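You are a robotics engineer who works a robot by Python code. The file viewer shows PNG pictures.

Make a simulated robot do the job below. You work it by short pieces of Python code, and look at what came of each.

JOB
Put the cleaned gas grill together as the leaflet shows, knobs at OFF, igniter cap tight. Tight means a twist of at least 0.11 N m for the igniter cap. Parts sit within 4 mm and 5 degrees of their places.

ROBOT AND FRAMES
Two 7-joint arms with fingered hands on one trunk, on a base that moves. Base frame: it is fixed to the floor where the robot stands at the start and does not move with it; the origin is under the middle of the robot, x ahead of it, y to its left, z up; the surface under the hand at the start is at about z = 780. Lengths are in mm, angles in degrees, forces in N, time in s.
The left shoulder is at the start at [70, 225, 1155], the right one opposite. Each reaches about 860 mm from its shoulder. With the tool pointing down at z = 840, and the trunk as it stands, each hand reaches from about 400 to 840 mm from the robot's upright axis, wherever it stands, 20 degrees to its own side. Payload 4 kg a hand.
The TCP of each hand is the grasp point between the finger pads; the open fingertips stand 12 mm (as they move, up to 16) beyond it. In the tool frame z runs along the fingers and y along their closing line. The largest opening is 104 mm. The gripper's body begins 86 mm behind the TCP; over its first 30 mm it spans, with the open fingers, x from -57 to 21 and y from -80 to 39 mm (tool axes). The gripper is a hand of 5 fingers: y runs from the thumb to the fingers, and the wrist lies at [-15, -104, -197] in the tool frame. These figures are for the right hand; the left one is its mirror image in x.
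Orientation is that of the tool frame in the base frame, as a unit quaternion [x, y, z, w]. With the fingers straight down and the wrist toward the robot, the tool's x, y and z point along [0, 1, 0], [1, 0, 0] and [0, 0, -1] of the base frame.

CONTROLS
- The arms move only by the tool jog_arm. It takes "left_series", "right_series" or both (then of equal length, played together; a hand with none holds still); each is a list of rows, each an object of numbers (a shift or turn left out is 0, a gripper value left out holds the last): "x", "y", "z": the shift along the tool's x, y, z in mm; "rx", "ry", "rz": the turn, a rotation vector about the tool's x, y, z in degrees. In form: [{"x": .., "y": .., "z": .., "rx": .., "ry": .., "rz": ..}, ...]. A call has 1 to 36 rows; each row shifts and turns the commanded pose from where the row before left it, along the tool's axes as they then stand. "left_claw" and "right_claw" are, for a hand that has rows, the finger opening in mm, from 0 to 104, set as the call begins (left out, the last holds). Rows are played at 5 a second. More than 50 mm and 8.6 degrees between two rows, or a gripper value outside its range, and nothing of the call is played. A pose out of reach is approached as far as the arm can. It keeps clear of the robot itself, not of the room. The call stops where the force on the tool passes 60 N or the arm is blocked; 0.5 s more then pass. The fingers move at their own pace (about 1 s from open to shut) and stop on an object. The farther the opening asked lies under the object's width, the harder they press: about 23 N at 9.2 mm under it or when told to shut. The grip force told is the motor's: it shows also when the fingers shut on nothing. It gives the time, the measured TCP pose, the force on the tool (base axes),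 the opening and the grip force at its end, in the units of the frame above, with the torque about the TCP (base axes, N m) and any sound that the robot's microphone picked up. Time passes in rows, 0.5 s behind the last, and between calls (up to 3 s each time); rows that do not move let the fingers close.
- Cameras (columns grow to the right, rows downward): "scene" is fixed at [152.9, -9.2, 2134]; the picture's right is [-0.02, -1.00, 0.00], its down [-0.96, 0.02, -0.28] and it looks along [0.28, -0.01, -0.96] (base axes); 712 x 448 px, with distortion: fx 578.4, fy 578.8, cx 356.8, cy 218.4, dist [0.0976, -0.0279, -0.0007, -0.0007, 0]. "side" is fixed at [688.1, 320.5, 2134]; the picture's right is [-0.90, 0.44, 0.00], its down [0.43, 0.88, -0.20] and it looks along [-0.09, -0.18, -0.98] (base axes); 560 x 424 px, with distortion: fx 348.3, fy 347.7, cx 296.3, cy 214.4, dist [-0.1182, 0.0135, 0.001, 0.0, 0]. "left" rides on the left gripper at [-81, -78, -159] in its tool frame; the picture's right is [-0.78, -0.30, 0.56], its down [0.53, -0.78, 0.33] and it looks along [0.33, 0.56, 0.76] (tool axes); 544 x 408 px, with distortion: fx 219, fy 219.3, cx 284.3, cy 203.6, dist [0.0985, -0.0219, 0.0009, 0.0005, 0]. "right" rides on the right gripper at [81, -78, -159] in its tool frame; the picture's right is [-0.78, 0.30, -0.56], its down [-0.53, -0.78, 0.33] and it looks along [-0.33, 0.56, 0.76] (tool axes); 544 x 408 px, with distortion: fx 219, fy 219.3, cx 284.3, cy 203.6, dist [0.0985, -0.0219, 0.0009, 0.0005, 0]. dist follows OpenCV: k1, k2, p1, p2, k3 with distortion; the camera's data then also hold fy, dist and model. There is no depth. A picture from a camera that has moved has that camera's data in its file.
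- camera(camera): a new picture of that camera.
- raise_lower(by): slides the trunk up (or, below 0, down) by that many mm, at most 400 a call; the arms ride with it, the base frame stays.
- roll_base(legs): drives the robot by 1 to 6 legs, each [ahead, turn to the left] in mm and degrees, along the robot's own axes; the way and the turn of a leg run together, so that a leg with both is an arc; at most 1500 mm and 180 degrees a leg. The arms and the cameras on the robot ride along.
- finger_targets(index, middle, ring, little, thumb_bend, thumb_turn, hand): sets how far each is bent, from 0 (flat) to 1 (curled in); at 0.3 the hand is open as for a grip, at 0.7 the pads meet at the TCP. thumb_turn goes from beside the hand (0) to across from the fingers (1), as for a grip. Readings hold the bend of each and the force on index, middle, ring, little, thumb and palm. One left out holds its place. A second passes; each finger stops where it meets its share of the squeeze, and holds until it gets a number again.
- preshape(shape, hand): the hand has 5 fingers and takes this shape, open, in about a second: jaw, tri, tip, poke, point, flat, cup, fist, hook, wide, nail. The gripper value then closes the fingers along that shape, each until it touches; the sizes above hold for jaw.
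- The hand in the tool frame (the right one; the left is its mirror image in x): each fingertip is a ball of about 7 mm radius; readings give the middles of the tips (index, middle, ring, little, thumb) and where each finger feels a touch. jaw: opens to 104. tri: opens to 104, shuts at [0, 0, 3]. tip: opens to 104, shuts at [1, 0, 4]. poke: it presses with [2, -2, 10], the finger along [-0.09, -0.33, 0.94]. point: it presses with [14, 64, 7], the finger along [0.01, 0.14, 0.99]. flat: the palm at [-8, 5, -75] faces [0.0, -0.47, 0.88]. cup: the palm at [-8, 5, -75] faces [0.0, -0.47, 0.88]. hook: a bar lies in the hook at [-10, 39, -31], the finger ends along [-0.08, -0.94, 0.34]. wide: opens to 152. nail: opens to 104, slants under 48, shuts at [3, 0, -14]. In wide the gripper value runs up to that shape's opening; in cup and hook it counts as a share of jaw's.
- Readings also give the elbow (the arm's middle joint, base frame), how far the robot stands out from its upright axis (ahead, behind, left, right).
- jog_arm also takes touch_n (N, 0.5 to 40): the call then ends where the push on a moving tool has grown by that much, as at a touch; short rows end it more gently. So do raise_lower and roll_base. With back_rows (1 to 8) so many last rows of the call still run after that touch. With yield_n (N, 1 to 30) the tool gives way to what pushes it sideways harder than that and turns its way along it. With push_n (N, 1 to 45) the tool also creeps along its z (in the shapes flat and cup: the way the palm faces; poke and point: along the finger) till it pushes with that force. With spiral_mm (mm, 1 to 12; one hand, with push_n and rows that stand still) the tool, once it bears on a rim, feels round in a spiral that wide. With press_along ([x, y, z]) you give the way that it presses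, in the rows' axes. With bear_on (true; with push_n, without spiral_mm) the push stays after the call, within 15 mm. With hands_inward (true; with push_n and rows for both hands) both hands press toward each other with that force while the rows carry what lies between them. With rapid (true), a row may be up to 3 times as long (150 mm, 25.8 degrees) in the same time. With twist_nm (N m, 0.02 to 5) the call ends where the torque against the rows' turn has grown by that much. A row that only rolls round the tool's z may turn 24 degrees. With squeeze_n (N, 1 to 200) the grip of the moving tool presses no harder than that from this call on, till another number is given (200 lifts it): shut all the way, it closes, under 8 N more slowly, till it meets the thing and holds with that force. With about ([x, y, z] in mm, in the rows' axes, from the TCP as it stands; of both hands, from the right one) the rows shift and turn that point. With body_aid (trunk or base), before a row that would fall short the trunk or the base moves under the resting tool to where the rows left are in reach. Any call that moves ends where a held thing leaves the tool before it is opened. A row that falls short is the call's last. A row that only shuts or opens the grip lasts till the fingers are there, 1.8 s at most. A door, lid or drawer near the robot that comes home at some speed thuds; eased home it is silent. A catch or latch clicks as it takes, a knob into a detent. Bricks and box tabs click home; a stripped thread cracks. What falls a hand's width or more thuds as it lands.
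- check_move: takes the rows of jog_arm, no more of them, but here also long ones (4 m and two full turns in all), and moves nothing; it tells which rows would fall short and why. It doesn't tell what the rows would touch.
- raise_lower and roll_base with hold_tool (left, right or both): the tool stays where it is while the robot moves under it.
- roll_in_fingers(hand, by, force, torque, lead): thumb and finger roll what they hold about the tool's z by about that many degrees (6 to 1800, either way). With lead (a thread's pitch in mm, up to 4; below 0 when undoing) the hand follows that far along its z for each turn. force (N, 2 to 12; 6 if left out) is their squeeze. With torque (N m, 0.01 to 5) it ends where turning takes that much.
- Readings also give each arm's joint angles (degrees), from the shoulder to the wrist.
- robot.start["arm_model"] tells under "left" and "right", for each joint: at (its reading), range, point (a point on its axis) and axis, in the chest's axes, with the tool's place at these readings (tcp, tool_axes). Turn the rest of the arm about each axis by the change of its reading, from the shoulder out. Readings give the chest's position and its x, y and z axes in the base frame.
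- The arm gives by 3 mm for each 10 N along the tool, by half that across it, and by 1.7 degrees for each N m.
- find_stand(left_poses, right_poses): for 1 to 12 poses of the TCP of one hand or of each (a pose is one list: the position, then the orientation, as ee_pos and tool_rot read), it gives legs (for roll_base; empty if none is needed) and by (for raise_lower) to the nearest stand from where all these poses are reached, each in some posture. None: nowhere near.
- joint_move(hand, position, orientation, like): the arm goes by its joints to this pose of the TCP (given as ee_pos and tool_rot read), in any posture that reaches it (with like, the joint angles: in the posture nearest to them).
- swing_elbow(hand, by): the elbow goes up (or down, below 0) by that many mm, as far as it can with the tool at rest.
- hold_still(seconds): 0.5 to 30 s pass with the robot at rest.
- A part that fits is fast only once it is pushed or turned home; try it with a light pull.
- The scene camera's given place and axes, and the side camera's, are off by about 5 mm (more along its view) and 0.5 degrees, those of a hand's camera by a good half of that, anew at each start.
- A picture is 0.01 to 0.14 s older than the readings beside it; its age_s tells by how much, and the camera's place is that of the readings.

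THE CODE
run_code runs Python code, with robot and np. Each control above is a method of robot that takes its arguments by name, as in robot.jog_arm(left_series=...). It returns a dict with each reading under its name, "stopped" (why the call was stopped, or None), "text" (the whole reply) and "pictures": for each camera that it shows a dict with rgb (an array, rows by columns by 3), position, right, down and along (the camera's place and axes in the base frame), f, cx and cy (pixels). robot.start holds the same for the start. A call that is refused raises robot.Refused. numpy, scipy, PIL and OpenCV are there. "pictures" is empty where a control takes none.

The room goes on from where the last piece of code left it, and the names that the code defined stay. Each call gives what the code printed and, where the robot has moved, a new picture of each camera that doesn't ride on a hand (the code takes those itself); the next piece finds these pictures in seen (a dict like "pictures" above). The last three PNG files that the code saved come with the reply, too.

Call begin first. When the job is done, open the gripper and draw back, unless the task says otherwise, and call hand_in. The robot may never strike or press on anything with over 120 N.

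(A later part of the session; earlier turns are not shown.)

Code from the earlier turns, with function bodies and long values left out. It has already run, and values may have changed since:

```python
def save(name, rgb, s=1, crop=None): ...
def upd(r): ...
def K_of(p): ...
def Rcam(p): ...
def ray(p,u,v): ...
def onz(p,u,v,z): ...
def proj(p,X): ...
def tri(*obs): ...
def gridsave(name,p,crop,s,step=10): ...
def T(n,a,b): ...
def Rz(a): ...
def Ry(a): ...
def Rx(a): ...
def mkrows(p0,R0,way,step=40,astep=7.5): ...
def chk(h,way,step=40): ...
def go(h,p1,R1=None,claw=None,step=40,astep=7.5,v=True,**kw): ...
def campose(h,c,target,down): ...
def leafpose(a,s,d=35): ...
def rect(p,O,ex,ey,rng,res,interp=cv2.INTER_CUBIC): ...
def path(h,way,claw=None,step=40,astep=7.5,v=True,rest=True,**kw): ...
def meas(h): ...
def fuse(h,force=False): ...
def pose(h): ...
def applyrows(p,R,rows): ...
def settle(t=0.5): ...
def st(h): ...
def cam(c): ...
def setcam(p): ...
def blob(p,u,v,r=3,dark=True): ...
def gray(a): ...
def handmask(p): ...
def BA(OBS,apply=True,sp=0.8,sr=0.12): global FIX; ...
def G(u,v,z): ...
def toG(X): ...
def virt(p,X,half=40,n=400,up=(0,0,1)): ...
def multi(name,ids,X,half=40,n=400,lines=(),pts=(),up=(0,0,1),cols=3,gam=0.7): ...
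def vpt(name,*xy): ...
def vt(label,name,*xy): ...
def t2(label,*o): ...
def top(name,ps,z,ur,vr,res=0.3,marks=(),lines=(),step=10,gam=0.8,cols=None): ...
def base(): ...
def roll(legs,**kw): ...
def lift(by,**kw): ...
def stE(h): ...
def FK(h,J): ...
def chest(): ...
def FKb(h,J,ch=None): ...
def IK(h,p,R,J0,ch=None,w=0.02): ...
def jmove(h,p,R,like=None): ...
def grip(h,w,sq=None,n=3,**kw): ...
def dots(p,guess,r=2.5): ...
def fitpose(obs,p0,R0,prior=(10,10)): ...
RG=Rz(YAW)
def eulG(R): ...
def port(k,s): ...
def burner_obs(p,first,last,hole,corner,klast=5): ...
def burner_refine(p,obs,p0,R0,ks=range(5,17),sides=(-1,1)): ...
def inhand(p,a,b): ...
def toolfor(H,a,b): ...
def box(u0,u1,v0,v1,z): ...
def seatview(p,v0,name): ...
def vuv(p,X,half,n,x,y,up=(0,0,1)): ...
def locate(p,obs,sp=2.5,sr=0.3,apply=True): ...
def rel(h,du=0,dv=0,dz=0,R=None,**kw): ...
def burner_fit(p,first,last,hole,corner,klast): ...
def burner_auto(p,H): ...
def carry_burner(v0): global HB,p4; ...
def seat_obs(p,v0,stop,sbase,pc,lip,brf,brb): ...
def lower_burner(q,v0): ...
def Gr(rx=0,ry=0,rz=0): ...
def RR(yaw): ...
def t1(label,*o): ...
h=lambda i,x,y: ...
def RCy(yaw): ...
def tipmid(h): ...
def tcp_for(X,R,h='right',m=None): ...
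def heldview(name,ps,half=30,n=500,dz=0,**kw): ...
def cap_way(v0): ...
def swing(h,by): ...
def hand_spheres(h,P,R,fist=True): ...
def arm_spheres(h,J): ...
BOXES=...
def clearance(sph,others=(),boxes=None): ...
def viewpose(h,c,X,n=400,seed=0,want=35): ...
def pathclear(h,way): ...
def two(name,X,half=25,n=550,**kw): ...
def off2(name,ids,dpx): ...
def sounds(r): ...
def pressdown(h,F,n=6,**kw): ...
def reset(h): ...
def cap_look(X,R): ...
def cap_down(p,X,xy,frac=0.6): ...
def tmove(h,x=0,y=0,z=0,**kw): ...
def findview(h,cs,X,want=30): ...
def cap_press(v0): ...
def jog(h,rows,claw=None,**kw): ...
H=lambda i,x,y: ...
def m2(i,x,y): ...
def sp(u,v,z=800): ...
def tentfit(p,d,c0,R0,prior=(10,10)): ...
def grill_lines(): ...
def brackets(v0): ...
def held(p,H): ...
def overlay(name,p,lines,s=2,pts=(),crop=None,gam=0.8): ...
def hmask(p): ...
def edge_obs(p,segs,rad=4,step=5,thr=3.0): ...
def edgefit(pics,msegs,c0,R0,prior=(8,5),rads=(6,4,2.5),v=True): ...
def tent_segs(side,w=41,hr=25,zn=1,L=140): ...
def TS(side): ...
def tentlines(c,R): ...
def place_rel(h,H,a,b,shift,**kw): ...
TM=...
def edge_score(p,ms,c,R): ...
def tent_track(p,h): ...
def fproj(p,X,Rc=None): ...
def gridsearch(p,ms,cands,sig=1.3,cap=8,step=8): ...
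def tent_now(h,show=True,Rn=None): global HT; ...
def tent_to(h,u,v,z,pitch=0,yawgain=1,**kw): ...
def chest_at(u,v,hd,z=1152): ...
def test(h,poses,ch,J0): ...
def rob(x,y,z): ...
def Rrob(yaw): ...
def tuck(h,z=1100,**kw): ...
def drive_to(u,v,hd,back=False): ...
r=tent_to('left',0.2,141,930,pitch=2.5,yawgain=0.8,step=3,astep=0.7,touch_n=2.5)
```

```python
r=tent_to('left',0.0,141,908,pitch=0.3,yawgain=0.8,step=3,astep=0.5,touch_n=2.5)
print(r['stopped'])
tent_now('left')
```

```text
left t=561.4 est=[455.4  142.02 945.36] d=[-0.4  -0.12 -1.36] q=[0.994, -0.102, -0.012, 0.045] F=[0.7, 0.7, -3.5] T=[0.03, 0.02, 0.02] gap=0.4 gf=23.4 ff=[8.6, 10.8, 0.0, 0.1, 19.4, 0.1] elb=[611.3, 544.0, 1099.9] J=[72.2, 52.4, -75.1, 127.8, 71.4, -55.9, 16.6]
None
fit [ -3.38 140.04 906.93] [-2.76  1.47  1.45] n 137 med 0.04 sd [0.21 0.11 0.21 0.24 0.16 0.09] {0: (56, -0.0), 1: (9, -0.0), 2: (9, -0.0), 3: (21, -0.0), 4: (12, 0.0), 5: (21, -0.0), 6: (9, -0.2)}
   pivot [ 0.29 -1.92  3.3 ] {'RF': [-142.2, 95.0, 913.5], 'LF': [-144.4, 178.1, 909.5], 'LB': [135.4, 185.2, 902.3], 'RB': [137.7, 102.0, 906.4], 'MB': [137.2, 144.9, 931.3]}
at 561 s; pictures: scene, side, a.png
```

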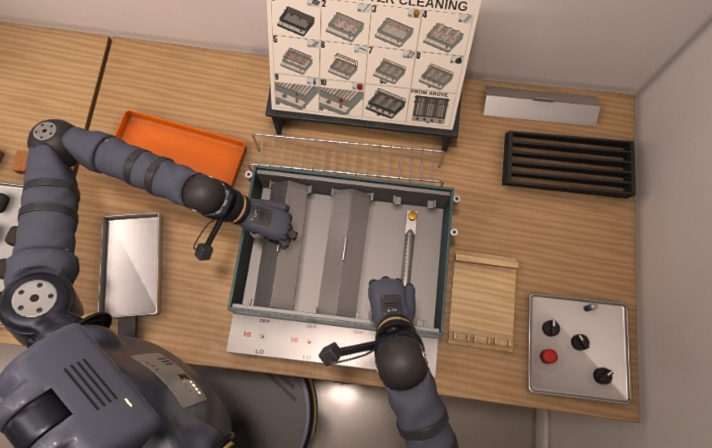

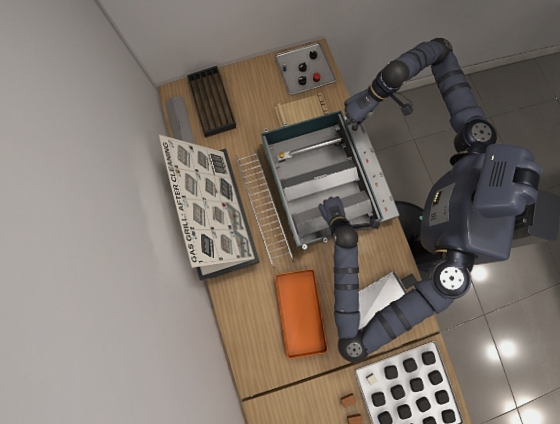

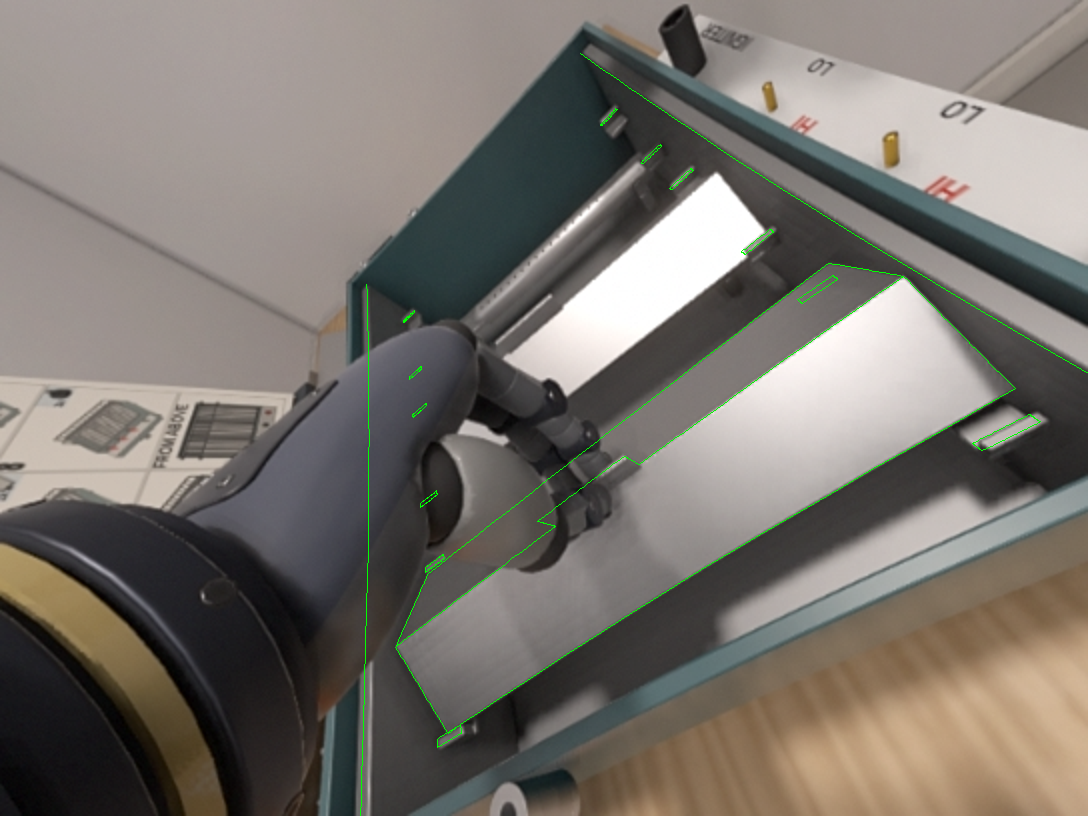

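```python
r=tent_to('left',0.3,141,905,pitch=0.3,yawgain=0.7,step=2,astep=0.5,touch_n=3)
print(r['stopped'])
tent_now('left')
```

```text
left t=565.8 est=[458.14 140.54 943.39] d=[-0.04 -0.54  0.01] q=[0.994, -0.111, -0.002, 0.023] F=[-0.7, 1.0, -2.5] T=[-0.01, 0.0, -0.02] gap=0.4 gf=23.3 ff=[9.2, 11.5, 0.0, 0.1, 20.7, 0.1] elb=[613.2, 534.9, 1101.0] J=[73.5, 50.8, -75.7, 126.4, 72.5, -58.6, 15.2]
None
fit [  0.2  140.73 904.87] [ 0.46  0.6  -0.04] n 137 med 0.04 sd [0.21 0.1  0.22 0.24 0.17 0.08] {0: (56, -0.0), 1: (9, -0.0), 2: (9, -0.0), 3: (22, 0.0), 4: (12, 0.0), 5: (20, -0.0), 6: (9, -0.2)}
   pivot [ 0.4  -1.58  3.45] {'RF': [-139.8, 99.2, 907.0], 'LF': [-139.7, 182.5, 907.7], 'LB': [140.2, 182.3, 904.7], 'RB': [140.2, 99.0, 904.1], 'MB': [140.5, 140.4, 931.4]}
at 566 s; pictures: scene, side, a.png
```

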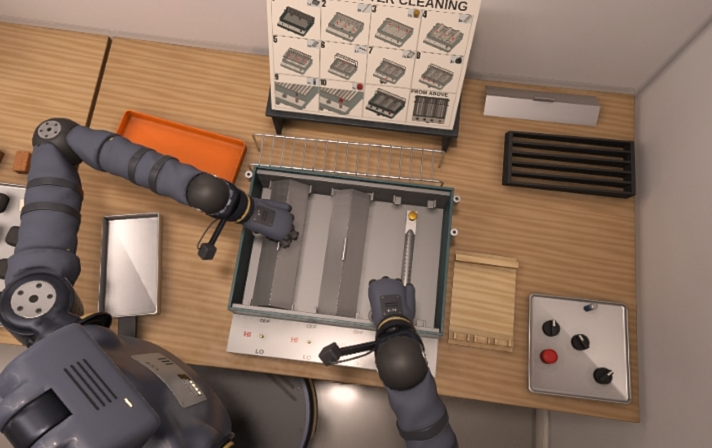

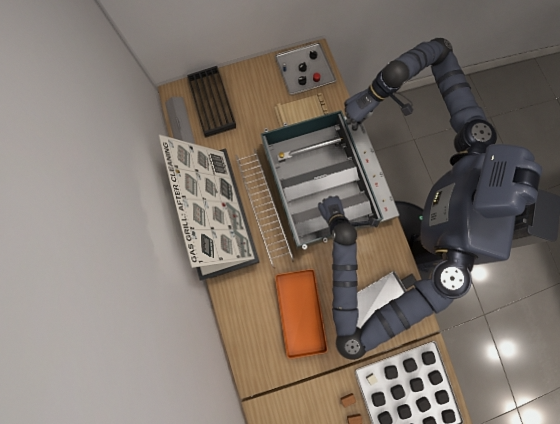

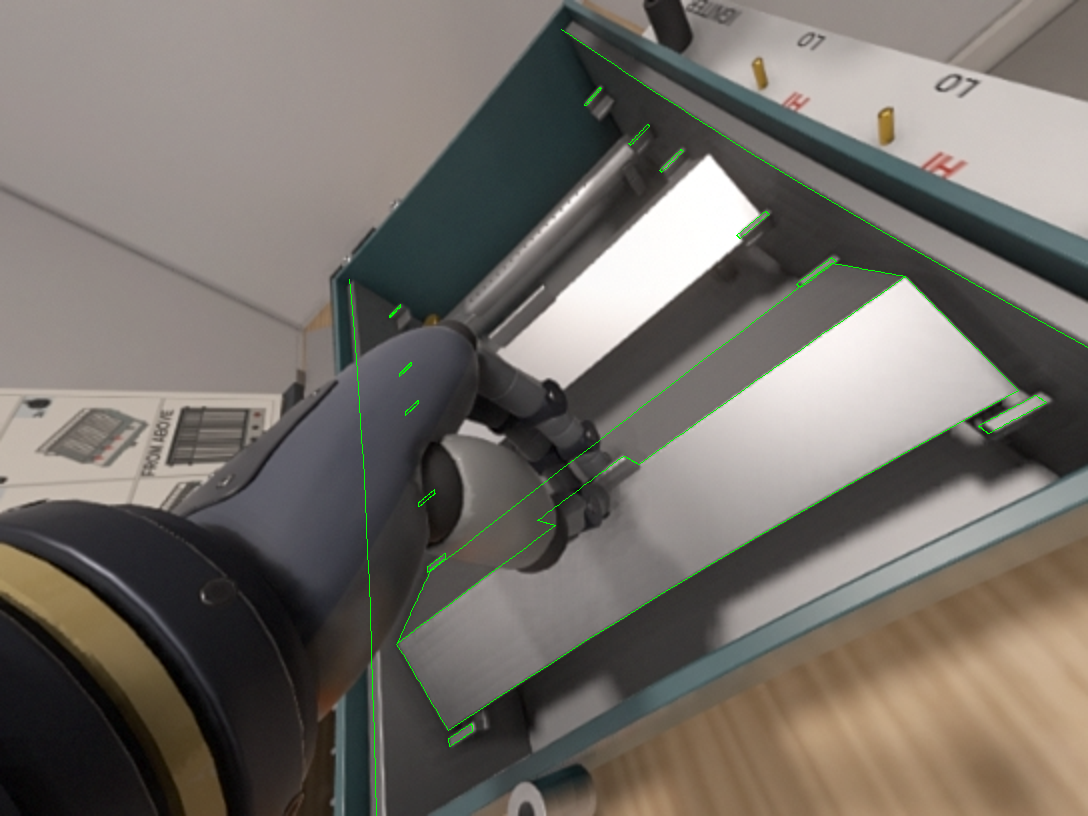

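```python
r=rel('left',0,0,-14,step=2,touch_n=5)
print(r['stopped'],sounds(r))
tent_now('left')
```

```text
STOPPED stopped in row 6 (left hand): the force on the tool changed by as much as was asked; the commanded pose now lies on the row's line, as far along as the tool got
left t=570.1 est=[458.14 140.54 937.9 ] d=[-1.84  0.86  0.  ] q=[0.994, -0.111, -0.002, 0.024] F=[-2.4, 1.2, -1.8] T=[-0.02, -0.02, 0.05] gap=0.4 gf=23.0 ff=[9.0, 7.7, 0.0, 0.1, 17.9, 0.1] elb=[611.7, 535.0, 1094.7] J=[72.6, 50.8, -76.0, 126.6, 71.4, -58.2, 15.5]
   err [ 0.    0.   -8.51]
stopped in row 6 (left hand): the force on the tool changed by as much as was asked; the commanded pose now lies on the row's line, as far along as the tool got ["stopped in row 6 (left hand): the force on the tool changed by as much as was asked; the commanded pose now lies on the row's line, as far along as the tool got"]
fit [  3.72 139.38 899.58] [ 0.02 -1.57 -0.18] n 137 med 0.04 sd [0.23 0.11 0.23 0.25 0.18 0.09] {0: (54, -0.0), 1: (9, -0.0), 2: (9, -0.0), 3: (22, 0.0), 4: (12, 0.0), 5: (22, 0.0), 6: (9, -0.2)}
   pivot [ 2.67 -0.68  3.3 ] {'RF': [-136.4, 98.2, 896.7], 'LF': [-136.1, 181.5, 896.8], 'LB': [143.8, 180.6, 904.4], 'RB': [143.5, 97.3, 904.4], 'MB': [142.9, 138.9, 931.4]}
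at 570 s; pictures: scene, side, a.png
```

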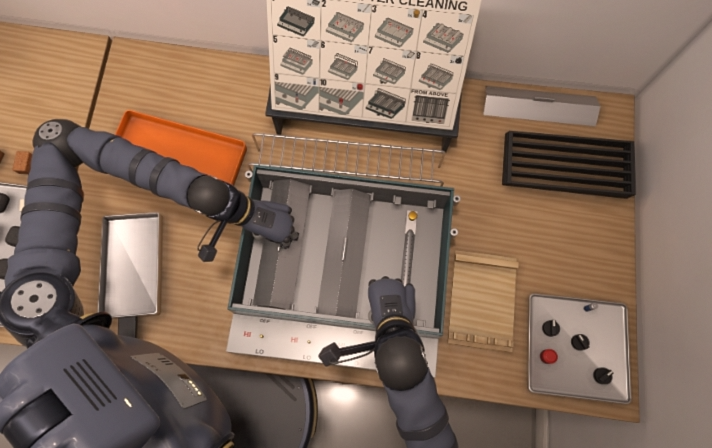

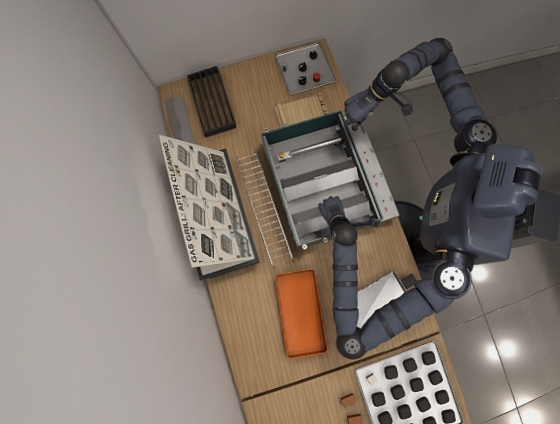

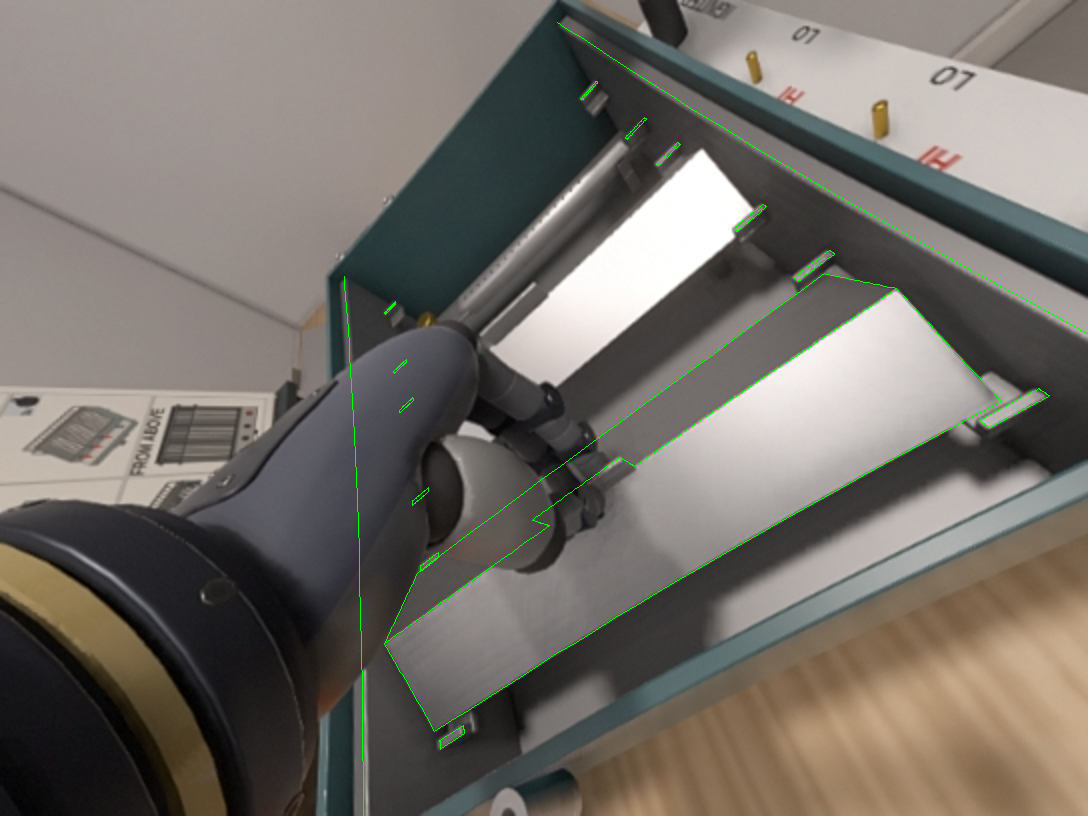

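```python
r=tent_to('left',1.0,141.6,904.5,pitch=-1.0,yawgain=0.0,step=2,astep=0.5)
tent_now('left')
```

```text
left t=573.8 est=[456.21 142.69 942.59] d=[ 0.19 -0.89 -0.19] q=[0.994, -0.111, -0.007, 0.021] F=[0.2, 0.1, -3.4] T=[0.01, 0.03, -0.01] gap=0.5 gf=22.7 ff=[10.5, 8.8, 0.0, 0.0, 19.1, 0.0] elb=[613.6, 532.4, 1098.2] J=[73.3, 50.9, -75.5, 126.5, 73.1, -58.9, 15.3]
fit [  0.24 143.09 904.09] [ 2.37  0.27 -0.06] n 140 med 0.04 sd [0.21 0.11 0.22 0.24 0.16 0.08] {0: (56, 0.0), 1: (9, -0.0), 2: (9, 0.0), 3: (22, 0.0), 4: (13, 0.1), 5: (22, -0.0), 6: (9, -0.2)}
   pivot [ 2.52 -1.08  3.45] {'RF': [-139.8, 101.6, 904.0], 'LF': [-139.7, 184.8, 907.5], 'LB': [140.3, 184.5, 906.2], 'RB': [140.2, 101.3, 902.7], 'MB': [140.4, 141.8, 931.4]}
at 574 s; pictures: scene, side, a.png
```

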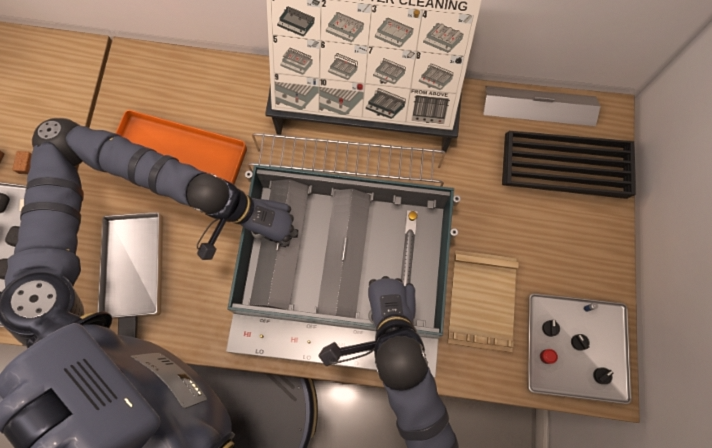

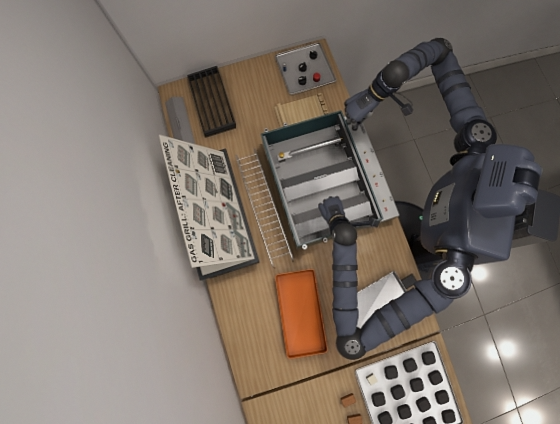

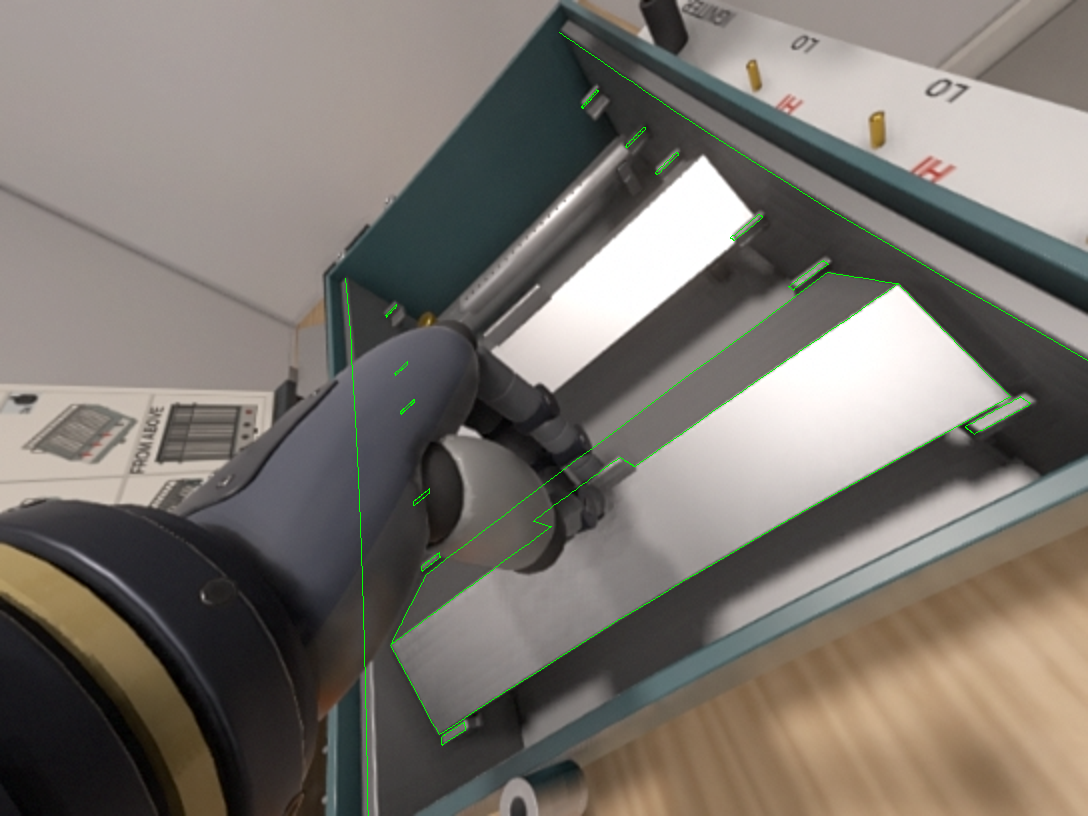

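```python
print(TM)
print(BOXES)
p=cam('scene')
from PIL import Image
Image.fromarray(p['rgb'][160:330,220:470]).resize((1250,850),Image.BICUBIC).save('a.png')
```

```text
{'RF': (-140, -41.65, 1), 'MF': (-140, 0, 28), 'LF': (-140, 41.65, 1), 'RB': (140, -41.65, 1), 'MB': (140, 0, 28), 'LB': (140, 41.65, 1), 'fF': (-25, 0, 41), 'fB': (25, 0, 41)}
[(-157, 157, -236, 236, 782, 956), (-245, -157, -218, 218, 782, 935), (-275, 700, -690, 1500, 0, 800), (295, 700, -225, 225, 782, 930), (-2000, 2000, -900, -675, 0, 2500), (525, 900, -900, 2000, 0, 2500), (195, 280, -235, 235, 782, 875)]
at 576 s; pictures: a.png
```

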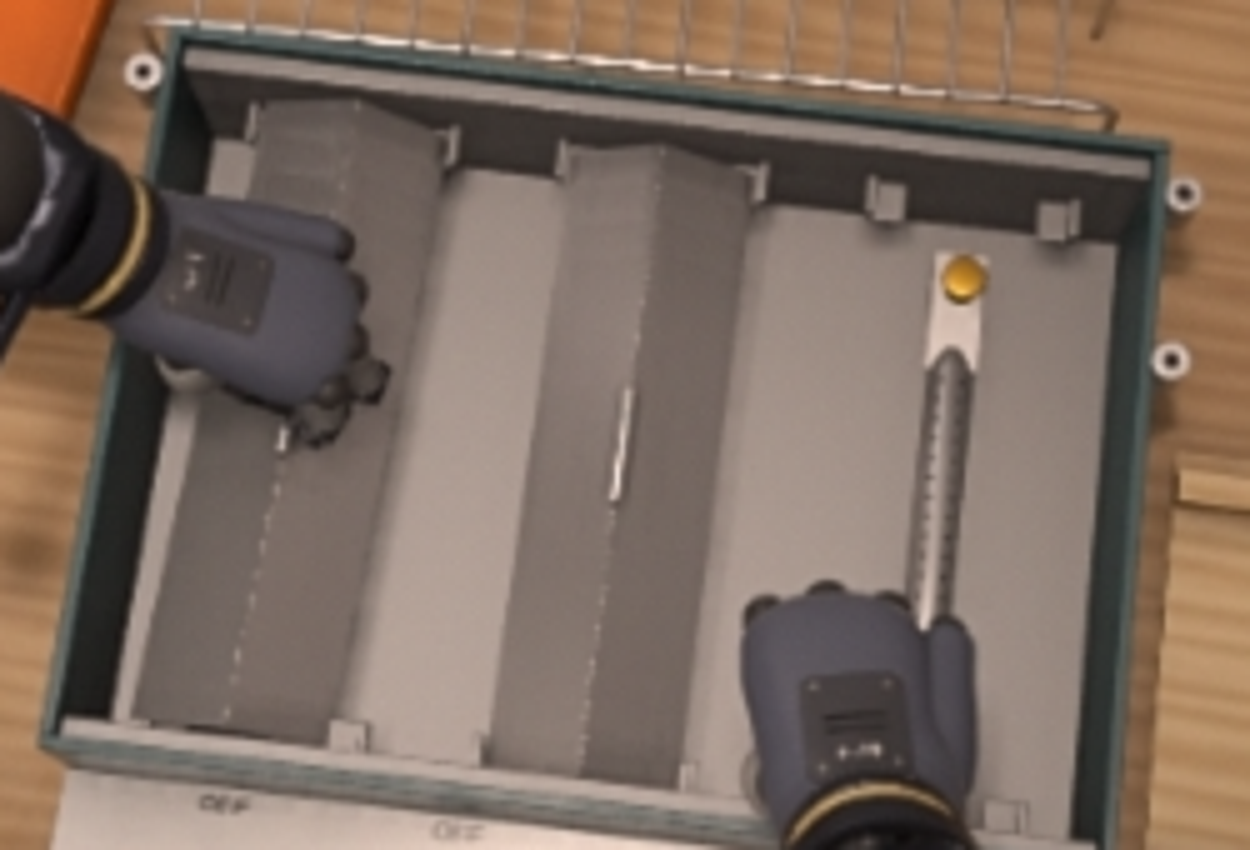

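```python
r=tent_to('left',0.2,141.8,902.5,pitch=0.3,yawgain=0.5,step=1.5,astep=0.5,touch_n=4)
tent_now('left')
```

```text
left t=580.4 est=[456.51 143.59 940.69] d=[ 0.79  1.81 -0.59] q=[0.993, -0.11, -0.012, 0.043] F=[-0.4, 0.3, -3.1] T=[-0.01, 0.02, -0.01] gap=0.2 gf=23.6 ff=[10.2, 9.4, 0.1, 0.0, 19.6, 0.0] elb=[610.2, 548.0, 1094.1] J=[71.5, 52.9, -75.0, 127.8, 72.0, -55.7, 14.8]
fit [  1.14 143.76 901.72] [ 1.6  -0.07 -1.92] n 139 med 0.05 sd [0.21 0.11 0.22 0.24 0.15 0.08] {0: (56, -0.0), 1: (9, -0.0), 2: (9, -0.0), 3: (22, -0.0), 4: (12, 0.0), 5: (22, -0.0), 6: (9, -0.1)}
   pivot [ 3.   -1.51  3.84] {'RF': [-140.2, 106.8, 901.4], 'LF': [-137.4, 190.0, 903.7], 'LB': [142.5, 180.6, 904.1], 'RB': [139.7, 97.4, 901.7], 'MB': [141.0, 138.3, 929.9]}
at 580 s; pictures: scene, side, a.png
```

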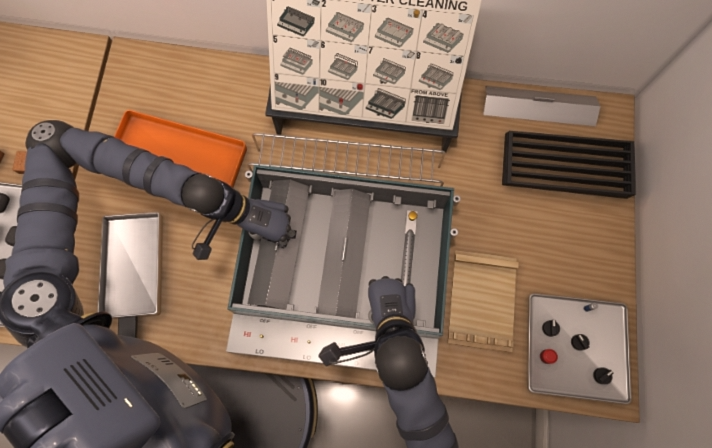

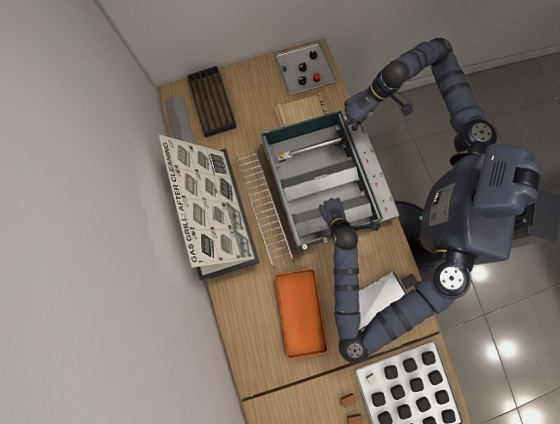

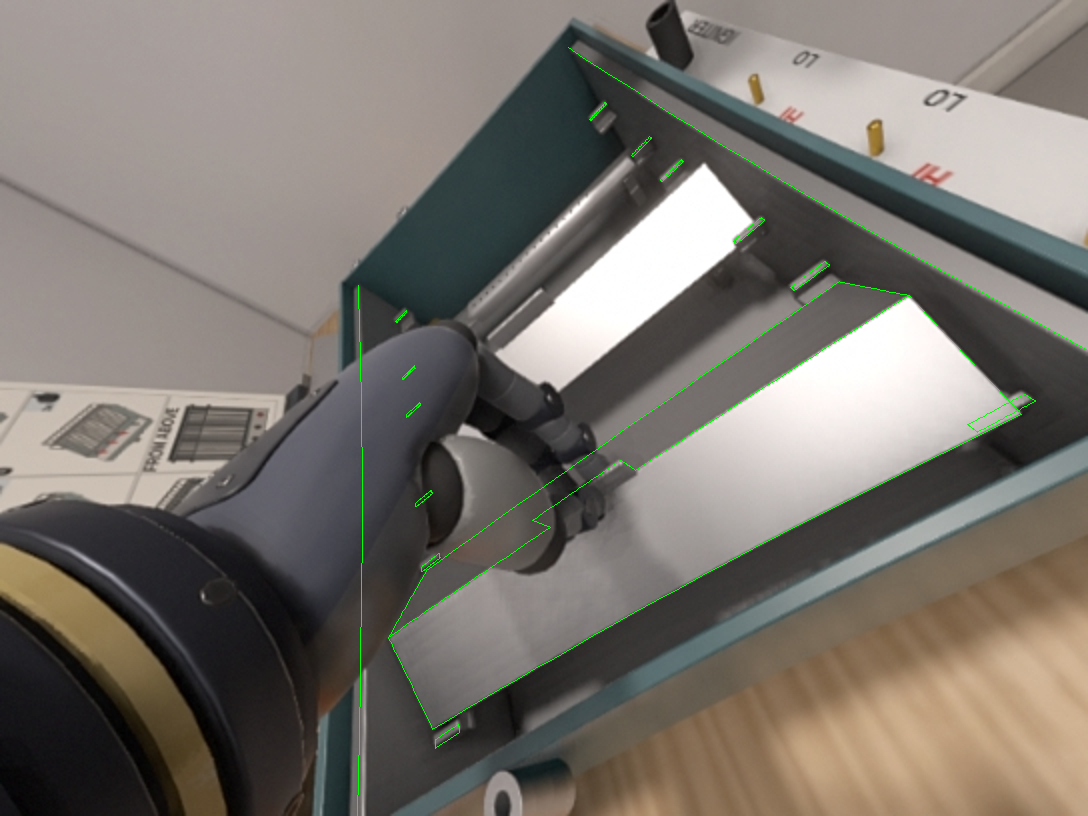

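```python
r=tent_to('left',0.5,140.8,901.5,pitch=0.0,yawgain=1.0,step=1.5,astep=0.4,touch_n=4)
tent_now('left')
```

```text
left t=584.6 est=[455.62 141.77 940.04] d=[-0.32  0.23 -1.14] q=[0.994, -0.097, -0.01, 0.056] F=[-0.3, -0.3, -3.1] T=[-0.02, 0.05, -0.02] gap=0.2 gf=22.8 ff=[9.9, 9.1, 0.1, 0.0, 19.1, 0.0] elb=[607.5, 552.0, 1089.1] J=[70.4, 53.1, -74.8, 128.8, 68.9, -54.6, 17.7]
fit [  0.8  141.12 901.  ] [ 0.25 -0.24 -0.37] n 139 med 0.04 sd [0.21 0.12 0.22 0.24 0.16 0.09] {0: (56, -0.0), 1: (9, -0.0), 2: (9, -0.0), 3: (22, 0.0), 4: (12, 0.0), 5: (22, -0.0), 6: (9, -0.1)}
   pivot [ 3.24 -1.64  3.84] {'RF': [-139.5, 100.4, 901.2], 'LF': [-138.9, 183.7, 901.6], 'LB': [141.1, 181.9, 902.8], 'RB': [140.5, 98.6, 902.4], 'MB': [140.7, 140.1, 929.6]}
at 585 s; pictures: scene, side, a.png
```

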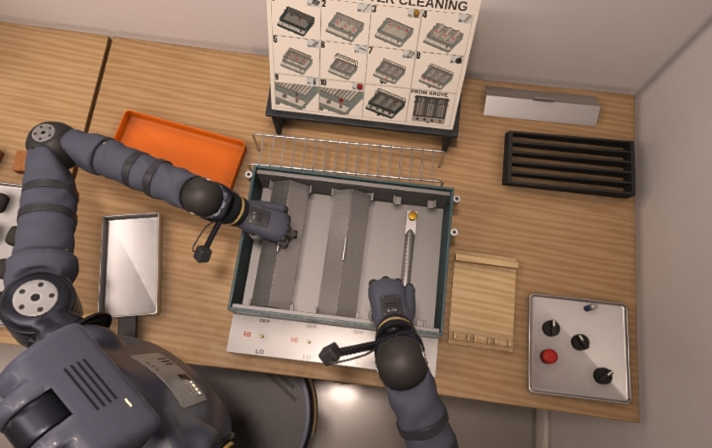

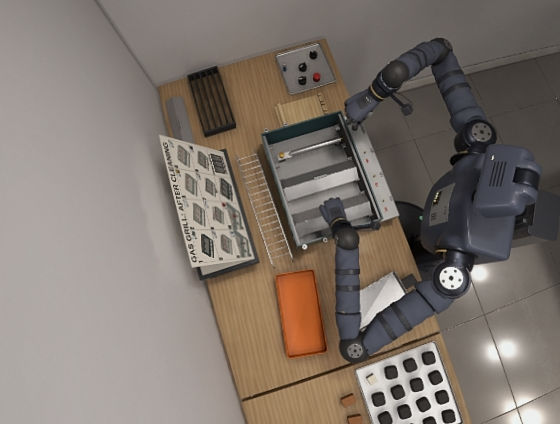

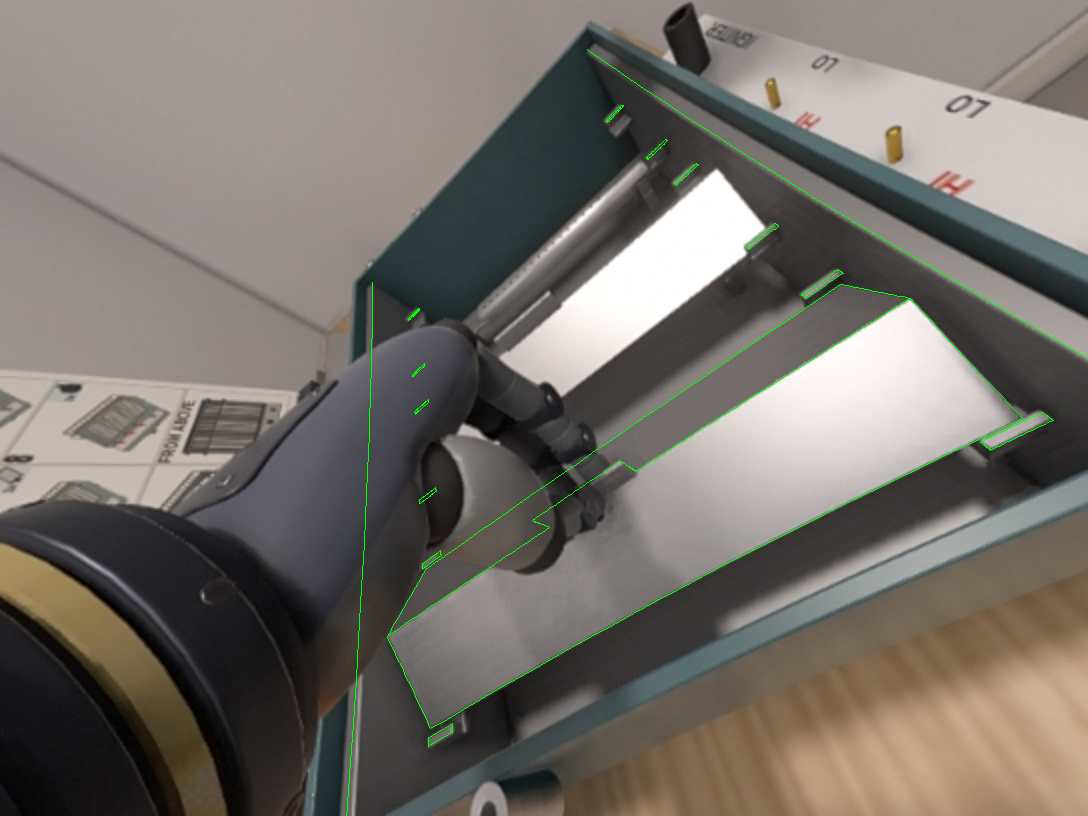

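```python
r=rel('left',0,0,-11,step=2,touch_n=5)
print(sounds(r))
tent_now('left')
```

```text
STOPPED stopped in row 6 (left hand): the force on the tool changed by as much as was asked; the commanded pose now lies on the row's line, as far along as the tool got
left t=589.0 est=[455.62 141.77 932.5 ] d=[-0.92 -1.17  0.  ] q=[0.994, -0.097, -0.01, 0.056] F=[0.2, -0.3, -2.2] T=[0.0, 0.05, 0.01] gap=0.2 gf=23.2 ff=[10.4, 8.9, 0.1, 0.1, 19.5, 0.0] elb=[613.0, 549.3, 1086.5] J=[69.6, 52.9, -75.1, 128.6, 67.8, -54.2, 17.8]
   err [ 0.    0.   -3.46]
["stopped in row 6 (left hand): the force on the tool changed by as much as was asked; the commanded pose now lies on the row's line, as far along as the tool got"]
fit [  0.76 140.74 893.53] [-0.29 -0.03  0.09] n 137 med 0.04 sd [0.21 0.12 0.23 0.25 0.17 0.09] {0: (56, -0.0), 1: (8, -0.0), 2: (9, -0.1), 3: (21, 0.0), 4: (12, 0.1), 5: (22, 0.0), 6: (9, -0.1)}
   pivot [ 3.33 -1.59  3.78] {'RF': [-139.2, 98.9, 894.7], 'LF': [-139.3, 182.2, 894.3], 'LB': [140.7, 182.6, 894.4], 'RB': [140.8, 99.3, 894.8], 'MB': [140.7, 141.1, 921.6]}
at 589 s; pictures: scene, side, a.png
```

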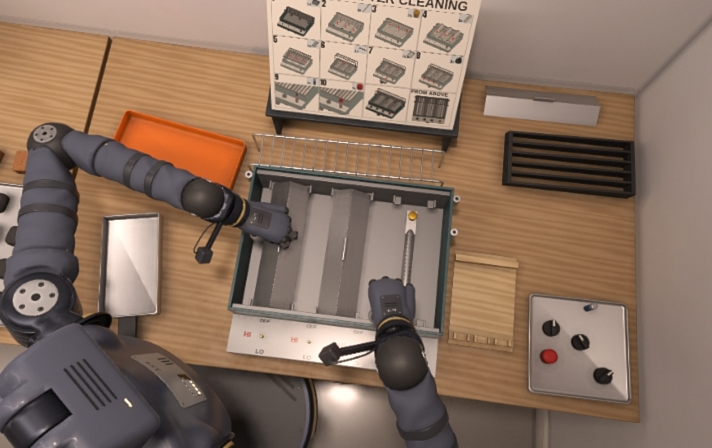

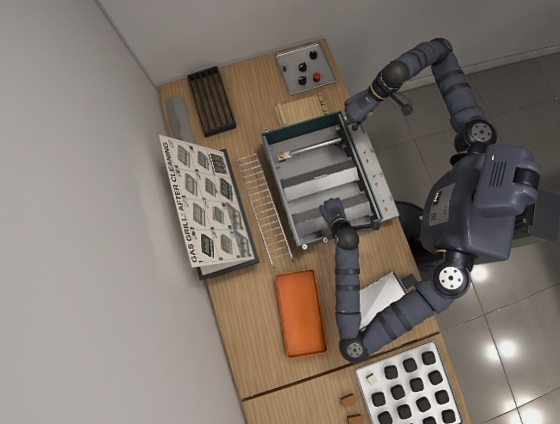

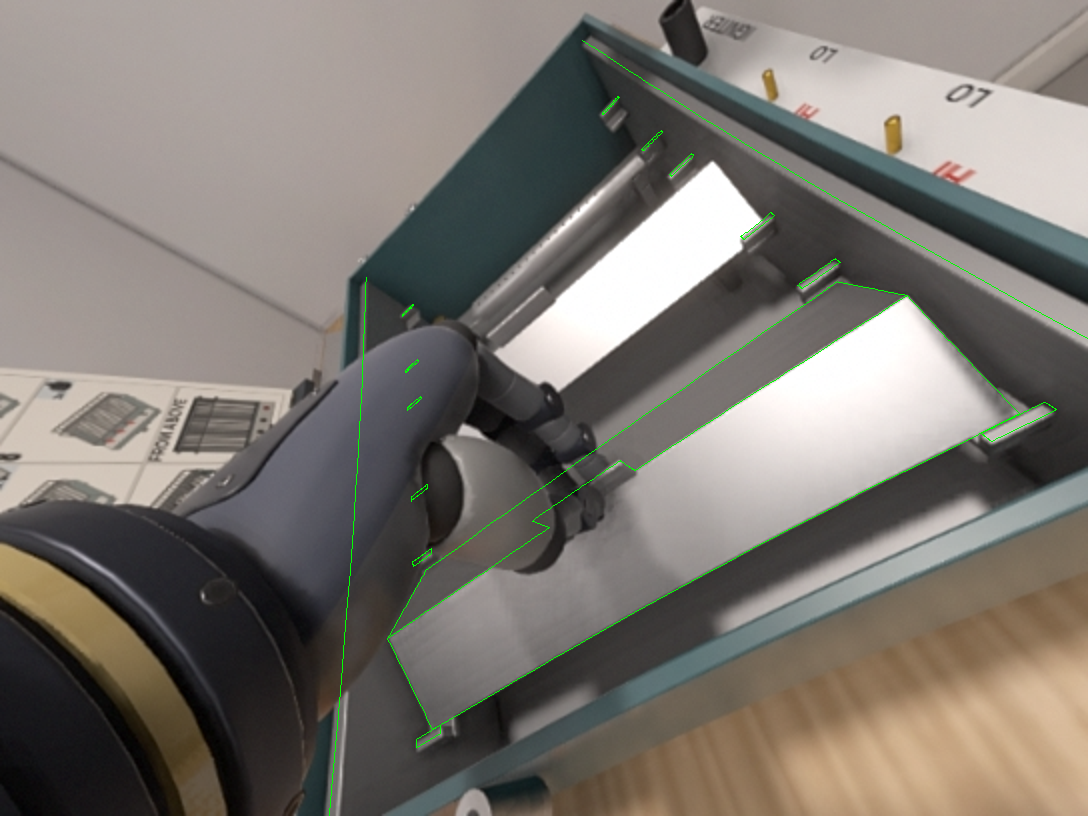

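```python
r=rel('left',0,0,-1.5,step=1,touch_n=5)
r=grip('left',24); print(sounds(r))
rel('left',0,0,40,step=8)
p=cam('left')
a,b=edgefit(p,TS(1),G(0.7,141,894),RG,prior=(3,3),rads=(4,3,2.5))
overlay('a.png',p,tentlines(a,b)+grill_lines()[2:]+brackets(0.4)+brackets(141)+brackets(-140.1))
```

```text
STOPPED stopped in row 2 (left hand): the force on the tool changed by as much as was asked; the commanded pose now lies on the row's line, as far along as the tool got
left t=593.0 est=[455.62 141.77 932.7 ] d=[-0.82 -1.07 -0.1 ] q=[0.994, -0.097, -0.01, 0.056] F=[0.0, 0.7, -1.3] T=[-0.01, 0.05, -0.03] gap=0.2 gf=23.1 ff=[8.7, 10.4, 0.0, 0.1, 19.3, 0.0] elb=[613.0, 549.3, 1086.5] J=[69.5, 52.9, -75.1, 128.6, 67.8, -54.2, 17.7]
left t=595.5 est=[454.79 141.56 933.56] d=[-1.79 -0.46  0.34] q=[0.994, -0.097, -0.01, 0.056] F=[0.4, -0.5, -0.7] T=[-0.02, 0.06, 0.01] gap=26.1 gf=0.0 ff=[0.0, 0.1, 0.0, 0.0, 0.0, 0.1] elb=[609.7, 547.3, 1087.4] J=[69.5, 52.9, -75.1, 128.6, 67.6, -54.2, 17.9]
   tips [[-7.8, 19.4, 4.4], [9.0, 19.7, 3.8], [25.0, -7.1, -54.6], [36.3, -8.6, -62.0], [0.1, -20.3, 3.3]]
[]
left t=597.5 est=[455.01 141.6  972.81] d=[ 0.49  0.1  -0.91] q=[0.994, -0.097, -0.01, 0.056] F=[0.1, 0.5, 0.3] T=[0.0, 0.01, 0.02] gap=26.2 gf=0.1 ff=[0.0, 0.0, 0.0, 0.1, 0.1, 0.0] elb=[612.5, 539.8, 1105.1] J=[73.9, 52.7, -72.0, 129.1, 73.7, -58.0, 17.9]
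fit [ -0.17 139.86 895.71] [-0.06  0.23 -0.01] n 137 med 0.04 sd [0.23 0.13 0.31 0.28 0.22 0.1 ] {0: (55, 0.0), 1: (8, -0.0), 2: (9, -0.0), 3: (22, 0.0), 4: (12, 0.1), 5: (22, 0.0), 6: (9, -0.2)}
at 598 s; pictures: scene, side, a.png
```

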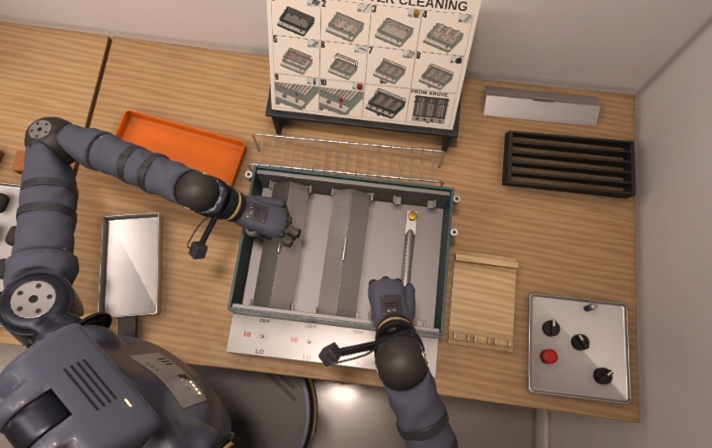

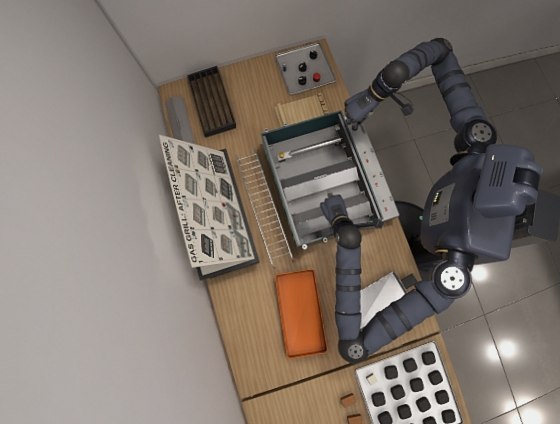

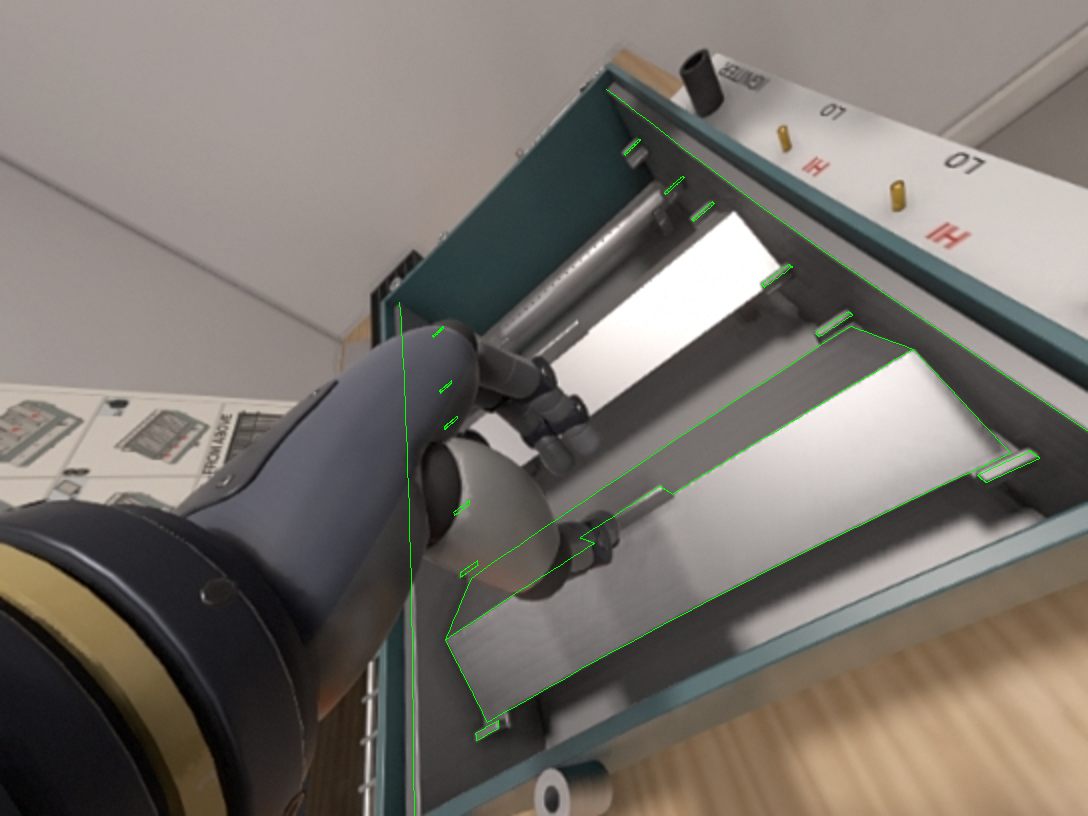

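```python
rel('left',0,0,110,step=30)
```

```text
left t=601.4 est=[ 454.85  142.01 1082.97] d=[-0.25  0.69  0.23] q=[0.994, -0.097, -0.01, 0.056] F=[-0.6, 0.0, -0.6] T=[0.03, 0.0, -0.02] gap=26.2 gf=0.1 ff=[0.0, 0.0, 0.0, 0.0, 0.0, 0.0] elb=[619.2, 522.6, 1154.6] J=[85.9, 49.7, -63.2, 125.6, 89.1, -69.1, 18.5]
at 601 s; pictures: scene, side
```

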